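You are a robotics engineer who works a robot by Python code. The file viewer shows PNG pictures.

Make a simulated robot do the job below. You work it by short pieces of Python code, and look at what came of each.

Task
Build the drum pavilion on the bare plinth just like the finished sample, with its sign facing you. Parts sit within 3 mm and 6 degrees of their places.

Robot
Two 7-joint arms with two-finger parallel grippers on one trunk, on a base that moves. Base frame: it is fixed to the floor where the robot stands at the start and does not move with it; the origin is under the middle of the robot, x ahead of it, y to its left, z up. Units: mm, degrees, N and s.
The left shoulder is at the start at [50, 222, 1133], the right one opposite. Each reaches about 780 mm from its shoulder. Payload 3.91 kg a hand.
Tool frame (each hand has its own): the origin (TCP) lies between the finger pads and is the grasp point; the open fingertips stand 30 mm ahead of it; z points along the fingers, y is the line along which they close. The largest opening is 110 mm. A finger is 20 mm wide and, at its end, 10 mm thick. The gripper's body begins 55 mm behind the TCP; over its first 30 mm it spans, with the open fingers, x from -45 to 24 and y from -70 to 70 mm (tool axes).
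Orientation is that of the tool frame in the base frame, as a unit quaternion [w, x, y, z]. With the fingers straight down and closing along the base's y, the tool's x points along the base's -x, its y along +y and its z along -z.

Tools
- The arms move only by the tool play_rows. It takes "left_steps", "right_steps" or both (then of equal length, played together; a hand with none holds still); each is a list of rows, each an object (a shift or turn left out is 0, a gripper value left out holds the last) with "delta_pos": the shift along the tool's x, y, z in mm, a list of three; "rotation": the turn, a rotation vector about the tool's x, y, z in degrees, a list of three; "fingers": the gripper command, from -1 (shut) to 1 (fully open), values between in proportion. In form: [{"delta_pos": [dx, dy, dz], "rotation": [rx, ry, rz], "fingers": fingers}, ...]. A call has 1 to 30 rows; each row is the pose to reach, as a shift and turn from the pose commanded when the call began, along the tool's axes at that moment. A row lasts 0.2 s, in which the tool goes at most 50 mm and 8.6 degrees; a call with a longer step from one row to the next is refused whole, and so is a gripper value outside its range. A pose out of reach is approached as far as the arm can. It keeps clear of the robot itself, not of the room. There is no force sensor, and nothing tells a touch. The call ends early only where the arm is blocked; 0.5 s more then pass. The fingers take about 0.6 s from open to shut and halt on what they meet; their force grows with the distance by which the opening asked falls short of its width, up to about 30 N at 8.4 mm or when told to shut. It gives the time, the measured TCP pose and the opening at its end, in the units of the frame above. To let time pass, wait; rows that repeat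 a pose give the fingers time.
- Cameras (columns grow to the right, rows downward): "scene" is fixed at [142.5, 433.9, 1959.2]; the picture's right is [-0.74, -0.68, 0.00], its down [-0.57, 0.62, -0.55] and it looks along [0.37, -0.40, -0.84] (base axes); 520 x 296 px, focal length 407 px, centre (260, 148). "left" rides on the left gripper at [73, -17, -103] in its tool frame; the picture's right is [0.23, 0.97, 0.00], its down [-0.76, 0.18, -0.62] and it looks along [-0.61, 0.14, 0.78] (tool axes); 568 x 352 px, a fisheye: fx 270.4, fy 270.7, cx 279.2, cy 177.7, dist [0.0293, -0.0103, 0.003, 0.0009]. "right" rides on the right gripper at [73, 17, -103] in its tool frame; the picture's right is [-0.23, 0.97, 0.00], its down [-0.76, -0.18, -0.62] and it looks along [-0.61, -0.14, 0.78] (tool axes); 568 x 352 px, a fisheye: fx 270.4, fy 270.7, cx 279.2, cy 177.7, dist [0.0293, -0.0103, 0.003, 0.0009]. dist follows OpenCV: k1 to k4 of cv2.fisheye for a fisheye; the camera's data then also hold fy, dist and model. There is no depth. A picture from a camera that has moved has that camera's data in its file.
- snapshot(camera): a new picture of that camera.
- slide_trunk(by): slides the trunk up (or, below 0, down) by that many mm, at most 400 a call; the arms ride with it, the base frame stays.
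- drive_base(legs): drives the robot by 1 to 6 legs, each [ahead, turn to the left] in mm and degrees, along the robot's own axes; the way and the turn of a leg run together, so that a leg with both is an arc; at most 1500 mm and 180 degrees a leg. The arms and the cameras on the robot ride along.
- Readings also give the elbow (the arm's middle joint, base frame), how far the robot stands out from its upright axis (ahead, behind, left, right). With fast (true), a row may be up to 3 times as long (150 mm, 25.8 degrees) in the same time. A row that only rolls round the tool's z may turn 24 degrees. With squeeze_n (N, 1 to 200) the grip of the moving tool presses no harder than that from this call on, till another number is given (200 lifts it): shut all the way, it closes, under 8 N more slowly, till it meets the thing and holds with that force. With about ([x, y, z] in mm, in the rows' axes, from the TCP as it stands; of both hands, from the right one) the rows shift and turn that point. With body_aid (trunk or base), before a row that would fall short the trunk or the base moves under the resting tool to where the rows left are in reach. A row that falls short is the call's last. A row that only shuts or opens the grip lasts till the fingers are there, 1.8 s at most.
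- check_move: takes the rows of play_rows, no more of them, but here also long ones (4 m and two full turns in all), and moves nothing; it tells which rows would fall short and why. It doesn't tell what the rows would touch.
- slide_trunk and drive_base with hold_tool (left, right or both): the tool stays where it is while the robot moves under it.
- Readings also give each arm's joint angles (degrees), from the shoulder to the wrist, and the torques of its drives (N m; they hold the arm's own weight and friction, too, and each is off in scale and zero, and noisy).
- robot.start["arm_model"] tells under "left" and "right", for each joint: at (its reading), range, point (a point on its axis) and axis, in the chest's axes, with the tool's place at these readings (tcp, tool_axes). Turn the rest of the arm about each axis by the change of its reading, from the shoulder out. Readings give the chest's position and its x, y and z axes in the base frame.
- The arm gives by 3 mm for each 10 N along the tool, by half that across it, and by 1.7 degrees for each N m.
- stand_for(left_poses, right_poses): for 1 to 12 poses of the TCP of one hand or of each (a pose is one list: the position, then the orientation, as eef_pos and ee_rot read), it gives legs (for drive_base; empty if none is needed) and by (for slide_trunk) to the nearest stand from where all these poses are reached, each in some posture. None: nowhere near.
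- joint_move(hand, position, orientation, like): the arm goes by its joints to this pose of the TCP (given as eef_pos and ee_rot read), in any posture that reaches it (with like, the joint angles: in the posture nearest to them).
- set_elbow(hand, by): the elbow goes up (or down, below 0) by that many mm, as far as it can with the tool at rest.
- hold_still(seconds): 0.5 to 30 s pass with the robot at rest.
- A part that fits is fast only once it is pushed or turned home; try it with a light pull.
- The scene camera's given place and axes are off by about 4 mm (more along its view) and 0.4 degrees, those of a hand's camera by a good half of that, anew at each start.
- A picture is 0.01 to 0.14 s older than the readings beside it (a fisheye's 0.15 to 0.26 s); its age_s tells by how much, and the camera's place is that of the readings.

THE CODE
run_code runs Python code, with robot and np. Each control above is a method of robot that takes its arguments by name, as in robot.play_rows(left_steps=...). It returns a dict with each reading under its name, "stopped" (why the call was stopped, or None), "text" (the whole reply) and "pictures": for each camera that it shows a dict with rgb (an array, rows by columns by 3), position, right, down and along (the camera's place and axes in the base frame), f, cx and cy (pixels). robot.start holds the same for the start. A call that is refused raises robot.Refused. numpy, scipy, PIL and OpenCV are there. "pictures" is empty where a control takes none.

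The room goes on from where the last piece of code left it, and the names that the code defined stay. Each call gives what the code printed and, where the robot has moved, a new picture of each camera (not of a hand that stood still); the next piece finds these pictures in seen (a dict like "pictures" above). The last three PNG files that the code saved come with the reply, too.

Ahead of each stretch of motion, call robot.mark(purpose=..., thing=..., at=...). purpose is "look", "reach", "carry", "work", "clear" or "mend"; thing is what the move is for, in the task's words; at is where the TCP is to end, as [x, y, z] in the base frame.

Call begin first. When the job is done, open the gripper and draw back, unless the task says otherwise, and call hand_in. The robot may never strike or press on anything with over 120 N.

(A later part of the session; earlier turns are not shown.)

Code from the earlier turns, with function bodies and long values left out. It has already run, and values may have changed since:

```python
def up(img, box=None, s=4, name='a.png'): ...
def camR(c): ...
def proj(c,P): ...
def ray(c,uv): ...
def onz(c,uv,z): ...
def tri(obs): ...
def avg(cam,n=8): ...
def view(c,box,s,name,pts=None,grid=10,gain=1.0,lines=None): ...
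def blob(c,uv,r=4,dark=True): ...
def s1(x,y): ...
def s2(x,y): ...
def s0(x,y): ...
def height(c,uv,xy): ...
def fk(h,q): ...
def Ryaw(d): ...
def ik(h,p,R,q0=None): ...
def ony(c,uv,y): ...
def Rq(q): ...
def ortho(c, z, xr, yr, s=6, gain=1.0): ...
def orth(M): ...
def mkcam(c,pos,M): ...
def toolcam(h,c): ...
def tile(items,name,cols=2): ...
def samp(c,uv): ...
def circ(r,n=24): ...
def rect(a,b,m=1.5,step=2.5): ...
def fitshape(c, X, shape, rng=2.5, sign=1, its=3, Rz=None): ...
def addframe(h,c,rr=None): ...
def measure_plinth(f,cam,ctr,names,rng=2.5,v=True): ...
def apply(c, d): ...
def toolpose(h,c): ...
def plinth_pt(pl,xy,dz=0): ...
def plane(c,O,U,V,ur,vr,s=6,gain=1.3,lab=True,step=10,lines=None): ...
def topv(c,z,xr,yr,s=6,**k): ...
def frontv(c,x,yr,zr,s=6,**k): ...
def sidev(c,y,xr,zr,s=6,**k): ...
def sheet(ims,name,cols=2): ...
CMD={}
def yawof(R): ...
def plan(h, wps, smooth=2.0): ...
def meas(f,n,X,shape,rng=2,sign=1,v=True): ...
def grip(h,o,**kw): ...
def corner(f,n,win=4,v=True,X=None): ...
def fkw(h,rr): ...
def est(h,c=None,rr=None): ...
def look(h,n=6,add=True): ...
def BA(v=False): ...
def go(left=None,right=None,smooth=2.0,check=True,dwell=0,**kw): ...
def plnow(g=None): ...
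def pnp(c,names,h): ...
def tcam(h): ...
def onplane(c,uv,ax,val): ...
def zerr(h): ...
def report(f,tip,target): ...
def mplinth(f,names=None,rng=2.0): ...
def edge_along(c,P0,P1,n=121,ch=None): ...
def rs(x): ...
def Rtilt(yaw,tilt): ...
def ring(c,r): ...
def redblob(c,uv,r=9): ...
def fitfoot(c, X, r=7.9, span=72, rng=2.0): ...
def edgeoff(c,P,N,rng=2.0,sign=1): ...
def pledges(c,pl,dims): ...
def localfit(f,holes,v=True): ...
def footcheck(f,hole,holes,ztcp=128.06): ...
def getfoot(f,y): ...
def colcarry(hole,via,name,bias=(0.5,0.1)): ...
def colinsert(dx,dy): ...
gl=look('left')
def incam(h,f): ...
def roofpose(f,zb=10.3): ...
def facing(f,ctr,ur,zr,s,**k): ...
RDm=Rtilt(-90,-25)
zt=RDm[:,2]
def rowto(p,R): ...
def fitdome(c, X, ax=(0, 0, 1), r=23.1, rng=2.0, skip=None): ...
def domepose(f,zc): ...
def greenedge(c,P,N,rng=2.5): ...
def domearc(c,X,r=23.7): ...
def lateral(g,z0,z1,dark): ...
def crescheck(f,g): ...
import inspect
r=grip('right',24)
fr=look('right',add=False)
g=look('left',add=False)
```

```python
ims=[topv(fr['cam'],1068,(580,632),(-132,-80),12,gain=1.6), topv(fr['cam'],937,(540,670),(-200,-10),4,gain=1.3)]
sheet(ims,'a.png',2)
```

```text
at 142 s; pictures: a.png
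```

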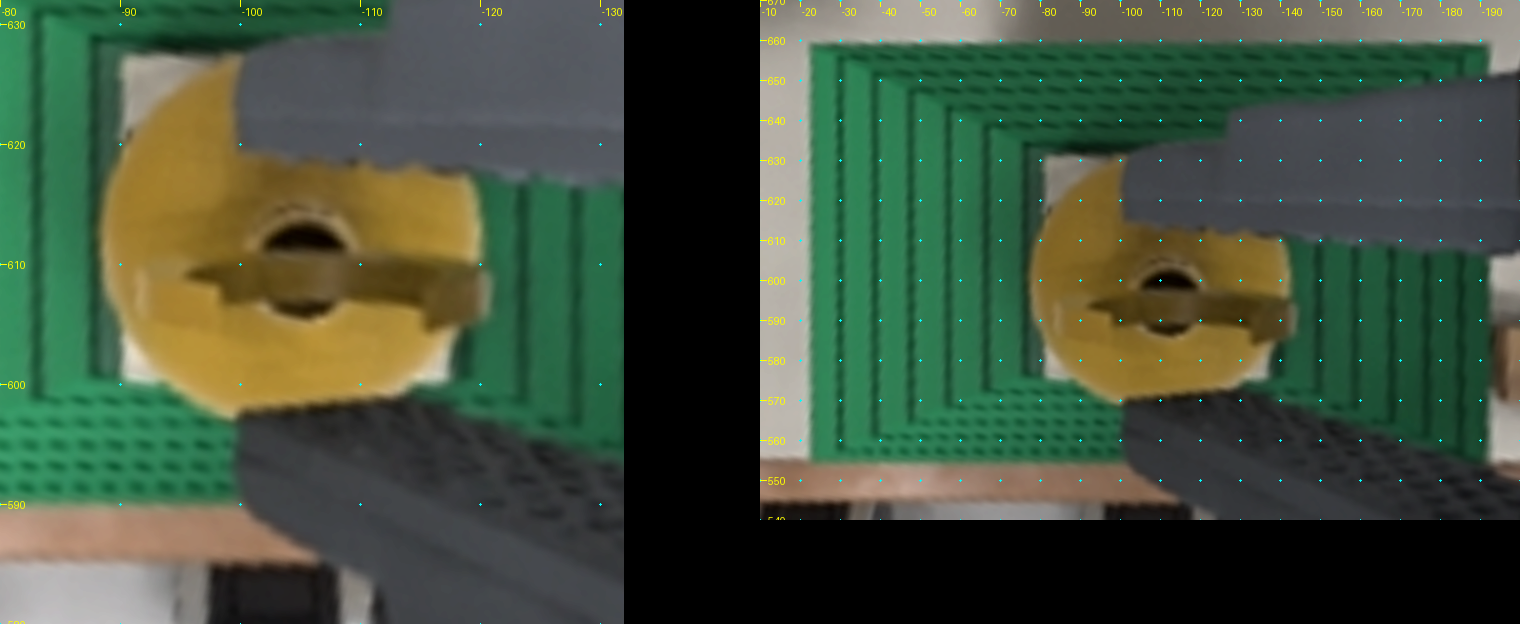

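```python
def camat(p,R):
    c=dict(fr['cam']); c.pop('_f',None)
    c['position']=np.array(p)+R@np.array([73,17,-103.])
    c['right']=R@np.array([-0.23,0.97,0]); c['down']=R@np.array([-0.76,-0.18,-0.62]); c['along']=R@np.array([-0.61,-0.14,0.78])
    return c
pts=[(606,-106,1069),(606,-106,1034),(606,-106,982),(554,-191,930),(530,-190,809),(540,-106,830)]
for p,yaw,tilt in [((560,-260,1110),-90,-25),((560,-260,1110),-90,-45),((540,-250,1110),-120,-45),((540,-250,1110),-60,-40),((520,-240,1110),-45,-30),((520,-240,1110),-30,-30),((520,-240,1110),-20,-30)]:
    R=Rtilt(yaw,tilt); c=camat(p,R)
    print(p,yaw,tilt,R[:,2],[tuple(np.round(np.ravel(proj(c,np.array(q,float))),0)) for q in pts])
```

```text
(560, -260, 1110) -90 -25 [-0.    0.42 -0.91] [(np.float64(304.0), np.float64(-80.0)), (np.float64(305.0), np.float64(-53.0)), (np.float64(305.0), np.float64(-25.0)), (np.float64(276.0), np.float64(75.0)), (np.float64(270.0), np.float64(87.0)), (np.float64(263.0), np.float64(32.0))]
(560, -260, 1110) -90 -45 [-0.    0.71 -0.71] [(np.float64(312.0), np.float64(-21.0)), (np.float64(314.0), np.float64(5.0)), (np.float64(316.0), np.float64(36.0)), (np.float64(289.0), np.float64(131.0)), (np.float64(284.0), np.float64(153.0)), (np.float64(279.0), np.float64(99.0))]
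(540, -250, 1110) -120 -45 [ 0.35  0.61 -0.71] [(np.float64(239.0), np.float64(-8.0)), (np.float64(249.0), np.float64(17.0)), (np.float64(261.0), np.float64(45.0)), (np.float64(281.0), np.float64(142.0)), (np.float64(281.0), np.float64(168.0)), (np.float64(251.0), np.float64(123.0))]
(540, -250, 1110) -60 -40 [-0.32  0.56 -0.77] [(np.float64(437.0), np.float64(15.0)), (np.float64(423.0), np.float64(37.0)), (np.float64(406.0), np.float64(61.0)), (np.float64(331.0), np.float64(130.0)), (np.float64(314.0), np.float64(138.0)), (np.float64(337.0), np.float64(88.0))]
(520, -240, 1110) -45 -30 [-0.35  0.35 -0.87] [(np.float64(494.0), np.float64(72.0)), (np.float64(469.0), np.float64(80.0)), (np.float64(441.0), np.float64(89.0)), (np.float64(347.0), np.float64(128.0)), (np.float64(324.0), np.float64(121.0)), (np.float64(361.0), np.float64(78.0))]
(520, -240, 1110) -30 -30 [-0.43  0.25 -0.87] [(np.float64(507.0), np.float64(130.0)), (np.float64(481.0), np.float64(130.0)), (np.float64(451.0), np.float64(130.0)), (np.float64(350.0), np.float64(142.0)), (np.float64(329.0), np.float64(127.0)), (np.float64(376.0), np.float64(96.0))]
(520, -240, 1110) -20 -30 [-0.47  0.17 -0.87] [(np.float64(506.0), np.float64(169.0)), (np.float64(480.0), np.float64(163.0)), (np.float64(452.0), np.float64(158.0)), (np.float64(350.0), np.float64(151.0)), (np.float64(331.0), np.float64(133.0)), (np.float64(383.0), np.float64(111.0))]
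at 142 s; pictures: none, as the robot has not moved
```

```python
p0=CMD['right'][0].copy()
p1=p0-zt*50
p2=np.array([603,-192,1168.])
robot.mark(purpose='clear',thing='crescent',at=p2.tolist())
r=go(right=[(p1,None,None,15),(p2,None,110,22)],dwell=2)
```

```text
right rows 11 t 144.7 pos [601.9, -192.0, 1168.8] err [-1.1  0.   0.8] rot [ 19.85  19.6  -88.26] open 110.0 q [108.3, 56.8, -70.9, 104.0, -55.2, 98.9, -30.9] tq [10.01, -1.84, 4.24, -1.72, 0.14, -0.37, 0.09] stopped None
at 145 s; pictures: scene, right
```

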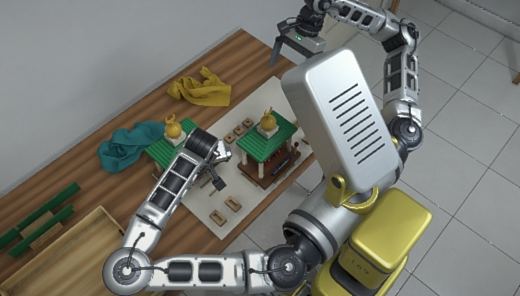

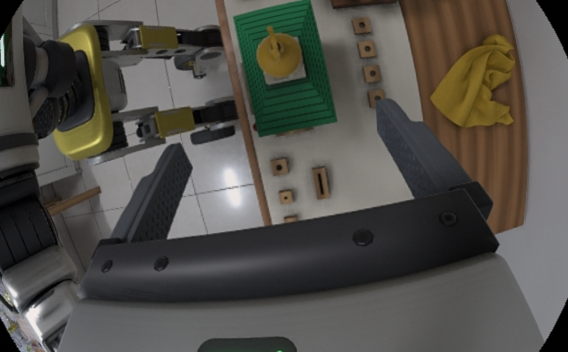

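```python
fr2=look('right',add=False)
g=look('left',add=False); g['cam']=gl['cam']|{'rgb':g['c']['rgb']}; g['cam'].pop('_f',None)
ims=[topv(fr2['cam'],1068,(580,632),(-132,-80),12,gain=1.6), facing(g,(606.3,-106.3),(-110,110),(790,1090),3,gain=1.3)]
sheet(ims,'a.png',2)
sc=robot.snapshot(camera='scene')['pictures']['scene']
view(sc,(135,85,315,205),7,'b.png',gain=1.4,grid=20)
view(g['c'],(0,0,230,215),5,'c.png',gain=1.3,grid=20)
```

```text
right tool [ 602.59 -192.58 1168.51] [ 19.83  19.55 -88.28] minus cmd [-0.41 -0.58  0.51] torq [10.01, -1.84, 4.24, -1.72, 0.14, -0.37, 0.09]
left tool [ 616.73  131.42 1053.94] [ -5.45 -19.58 -29.71] minus cmd [ 1.73  1.42 -1.06] torq [10.49, -1.4, 5.01, -1.19, -0.11, -0.29, -0.02]
at 145 s; pictures: a.png, b.png, c.png
```

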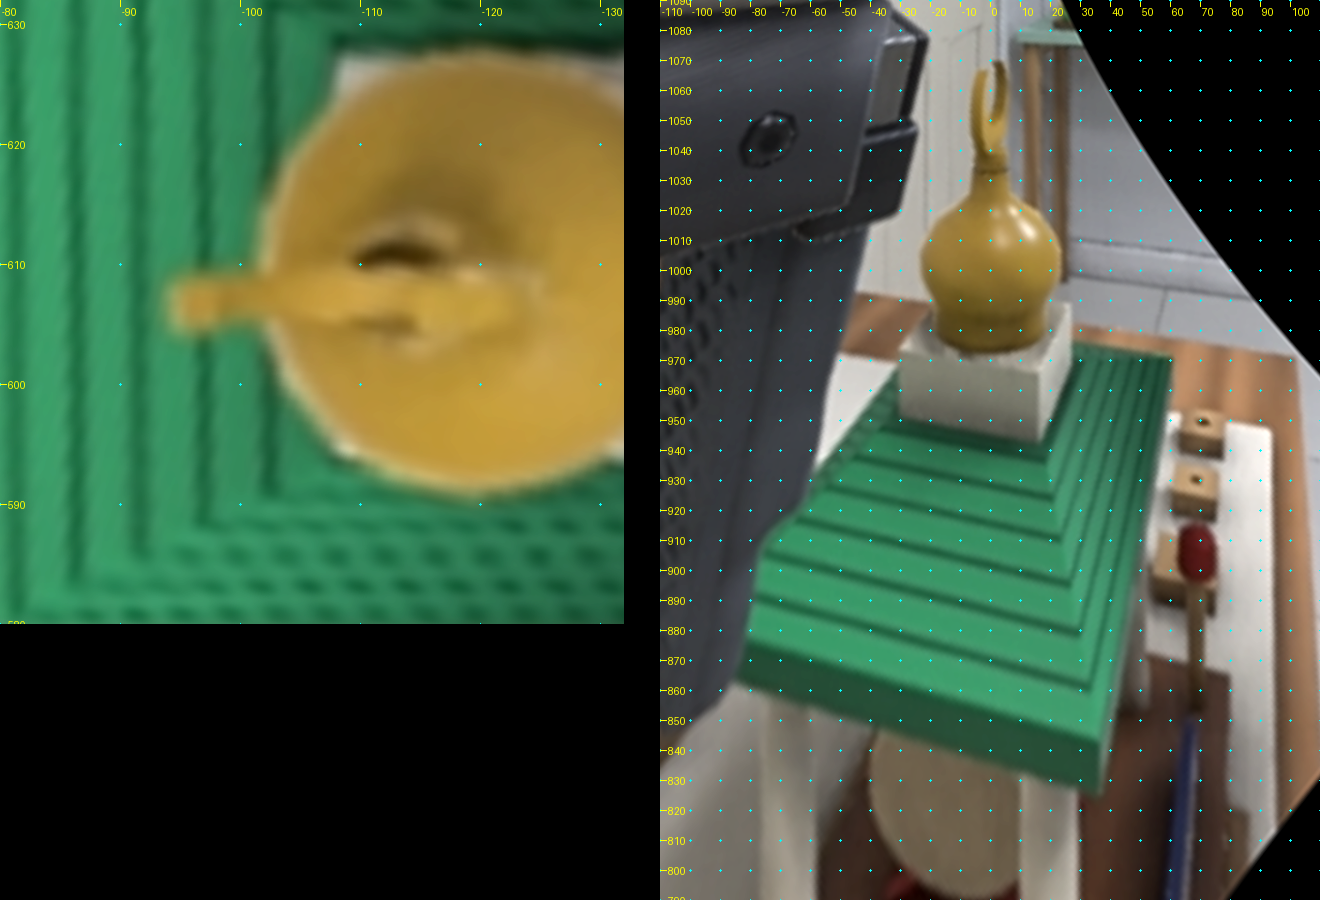

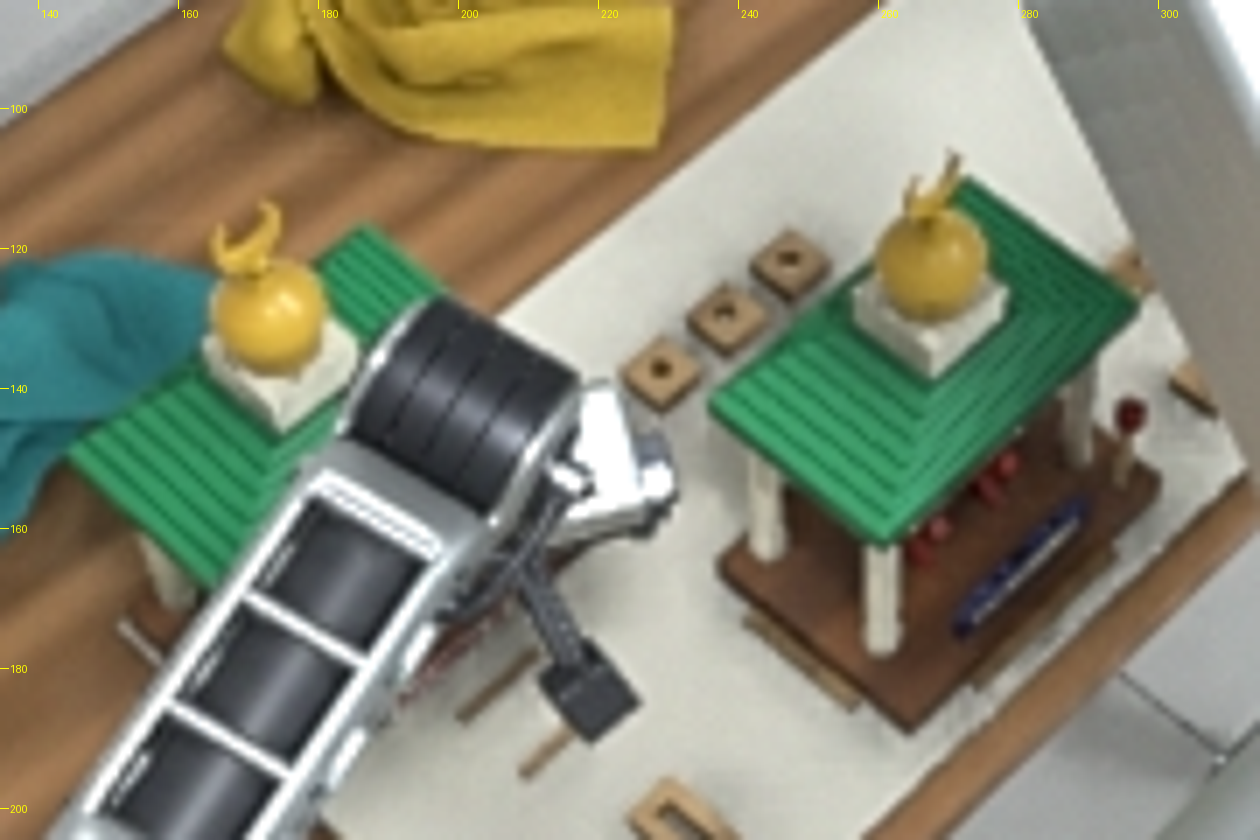

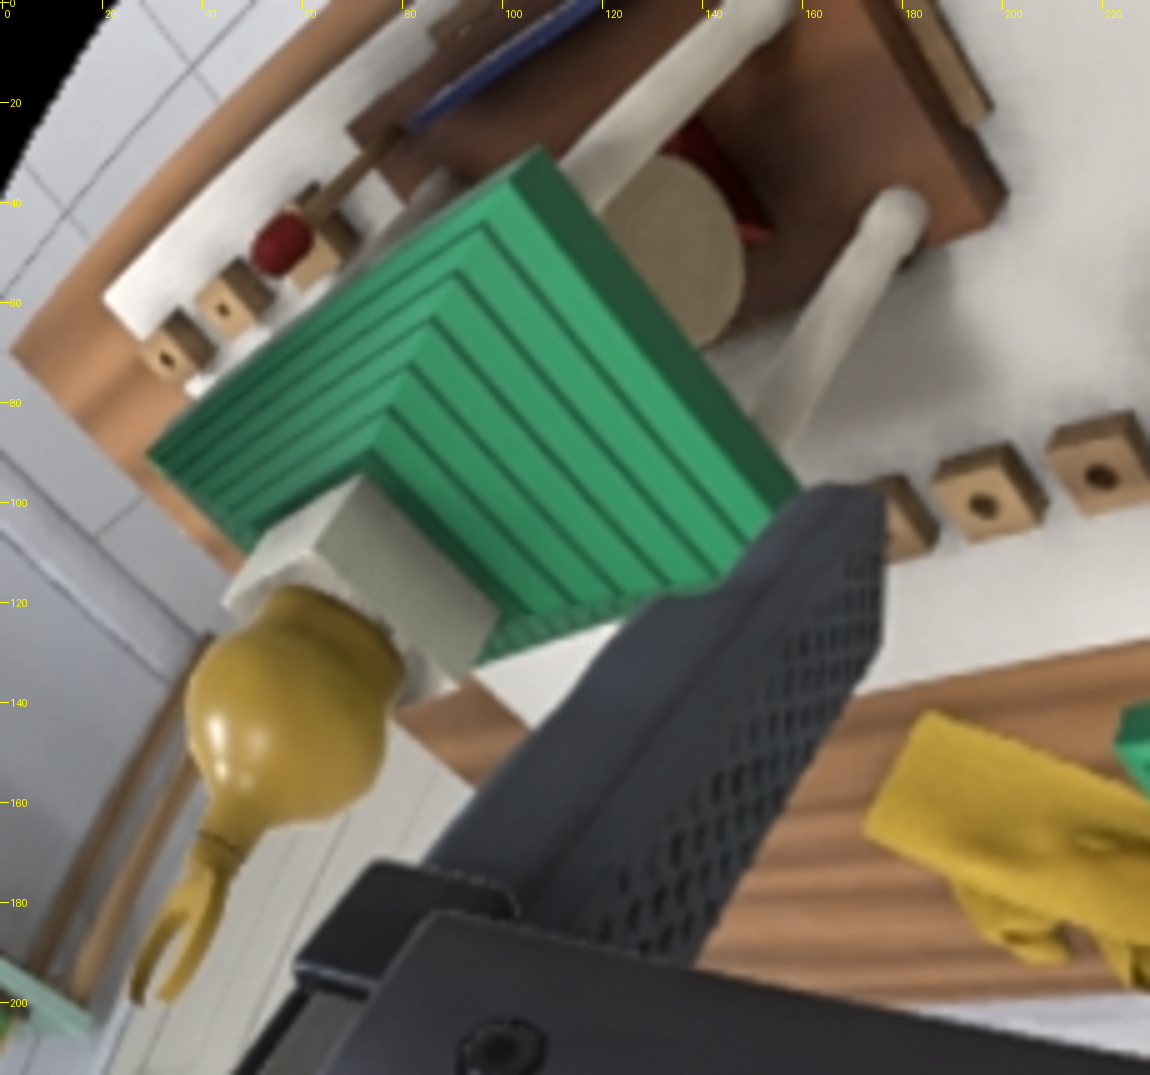

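Request:
hand_in()

```text
Handed in.
```

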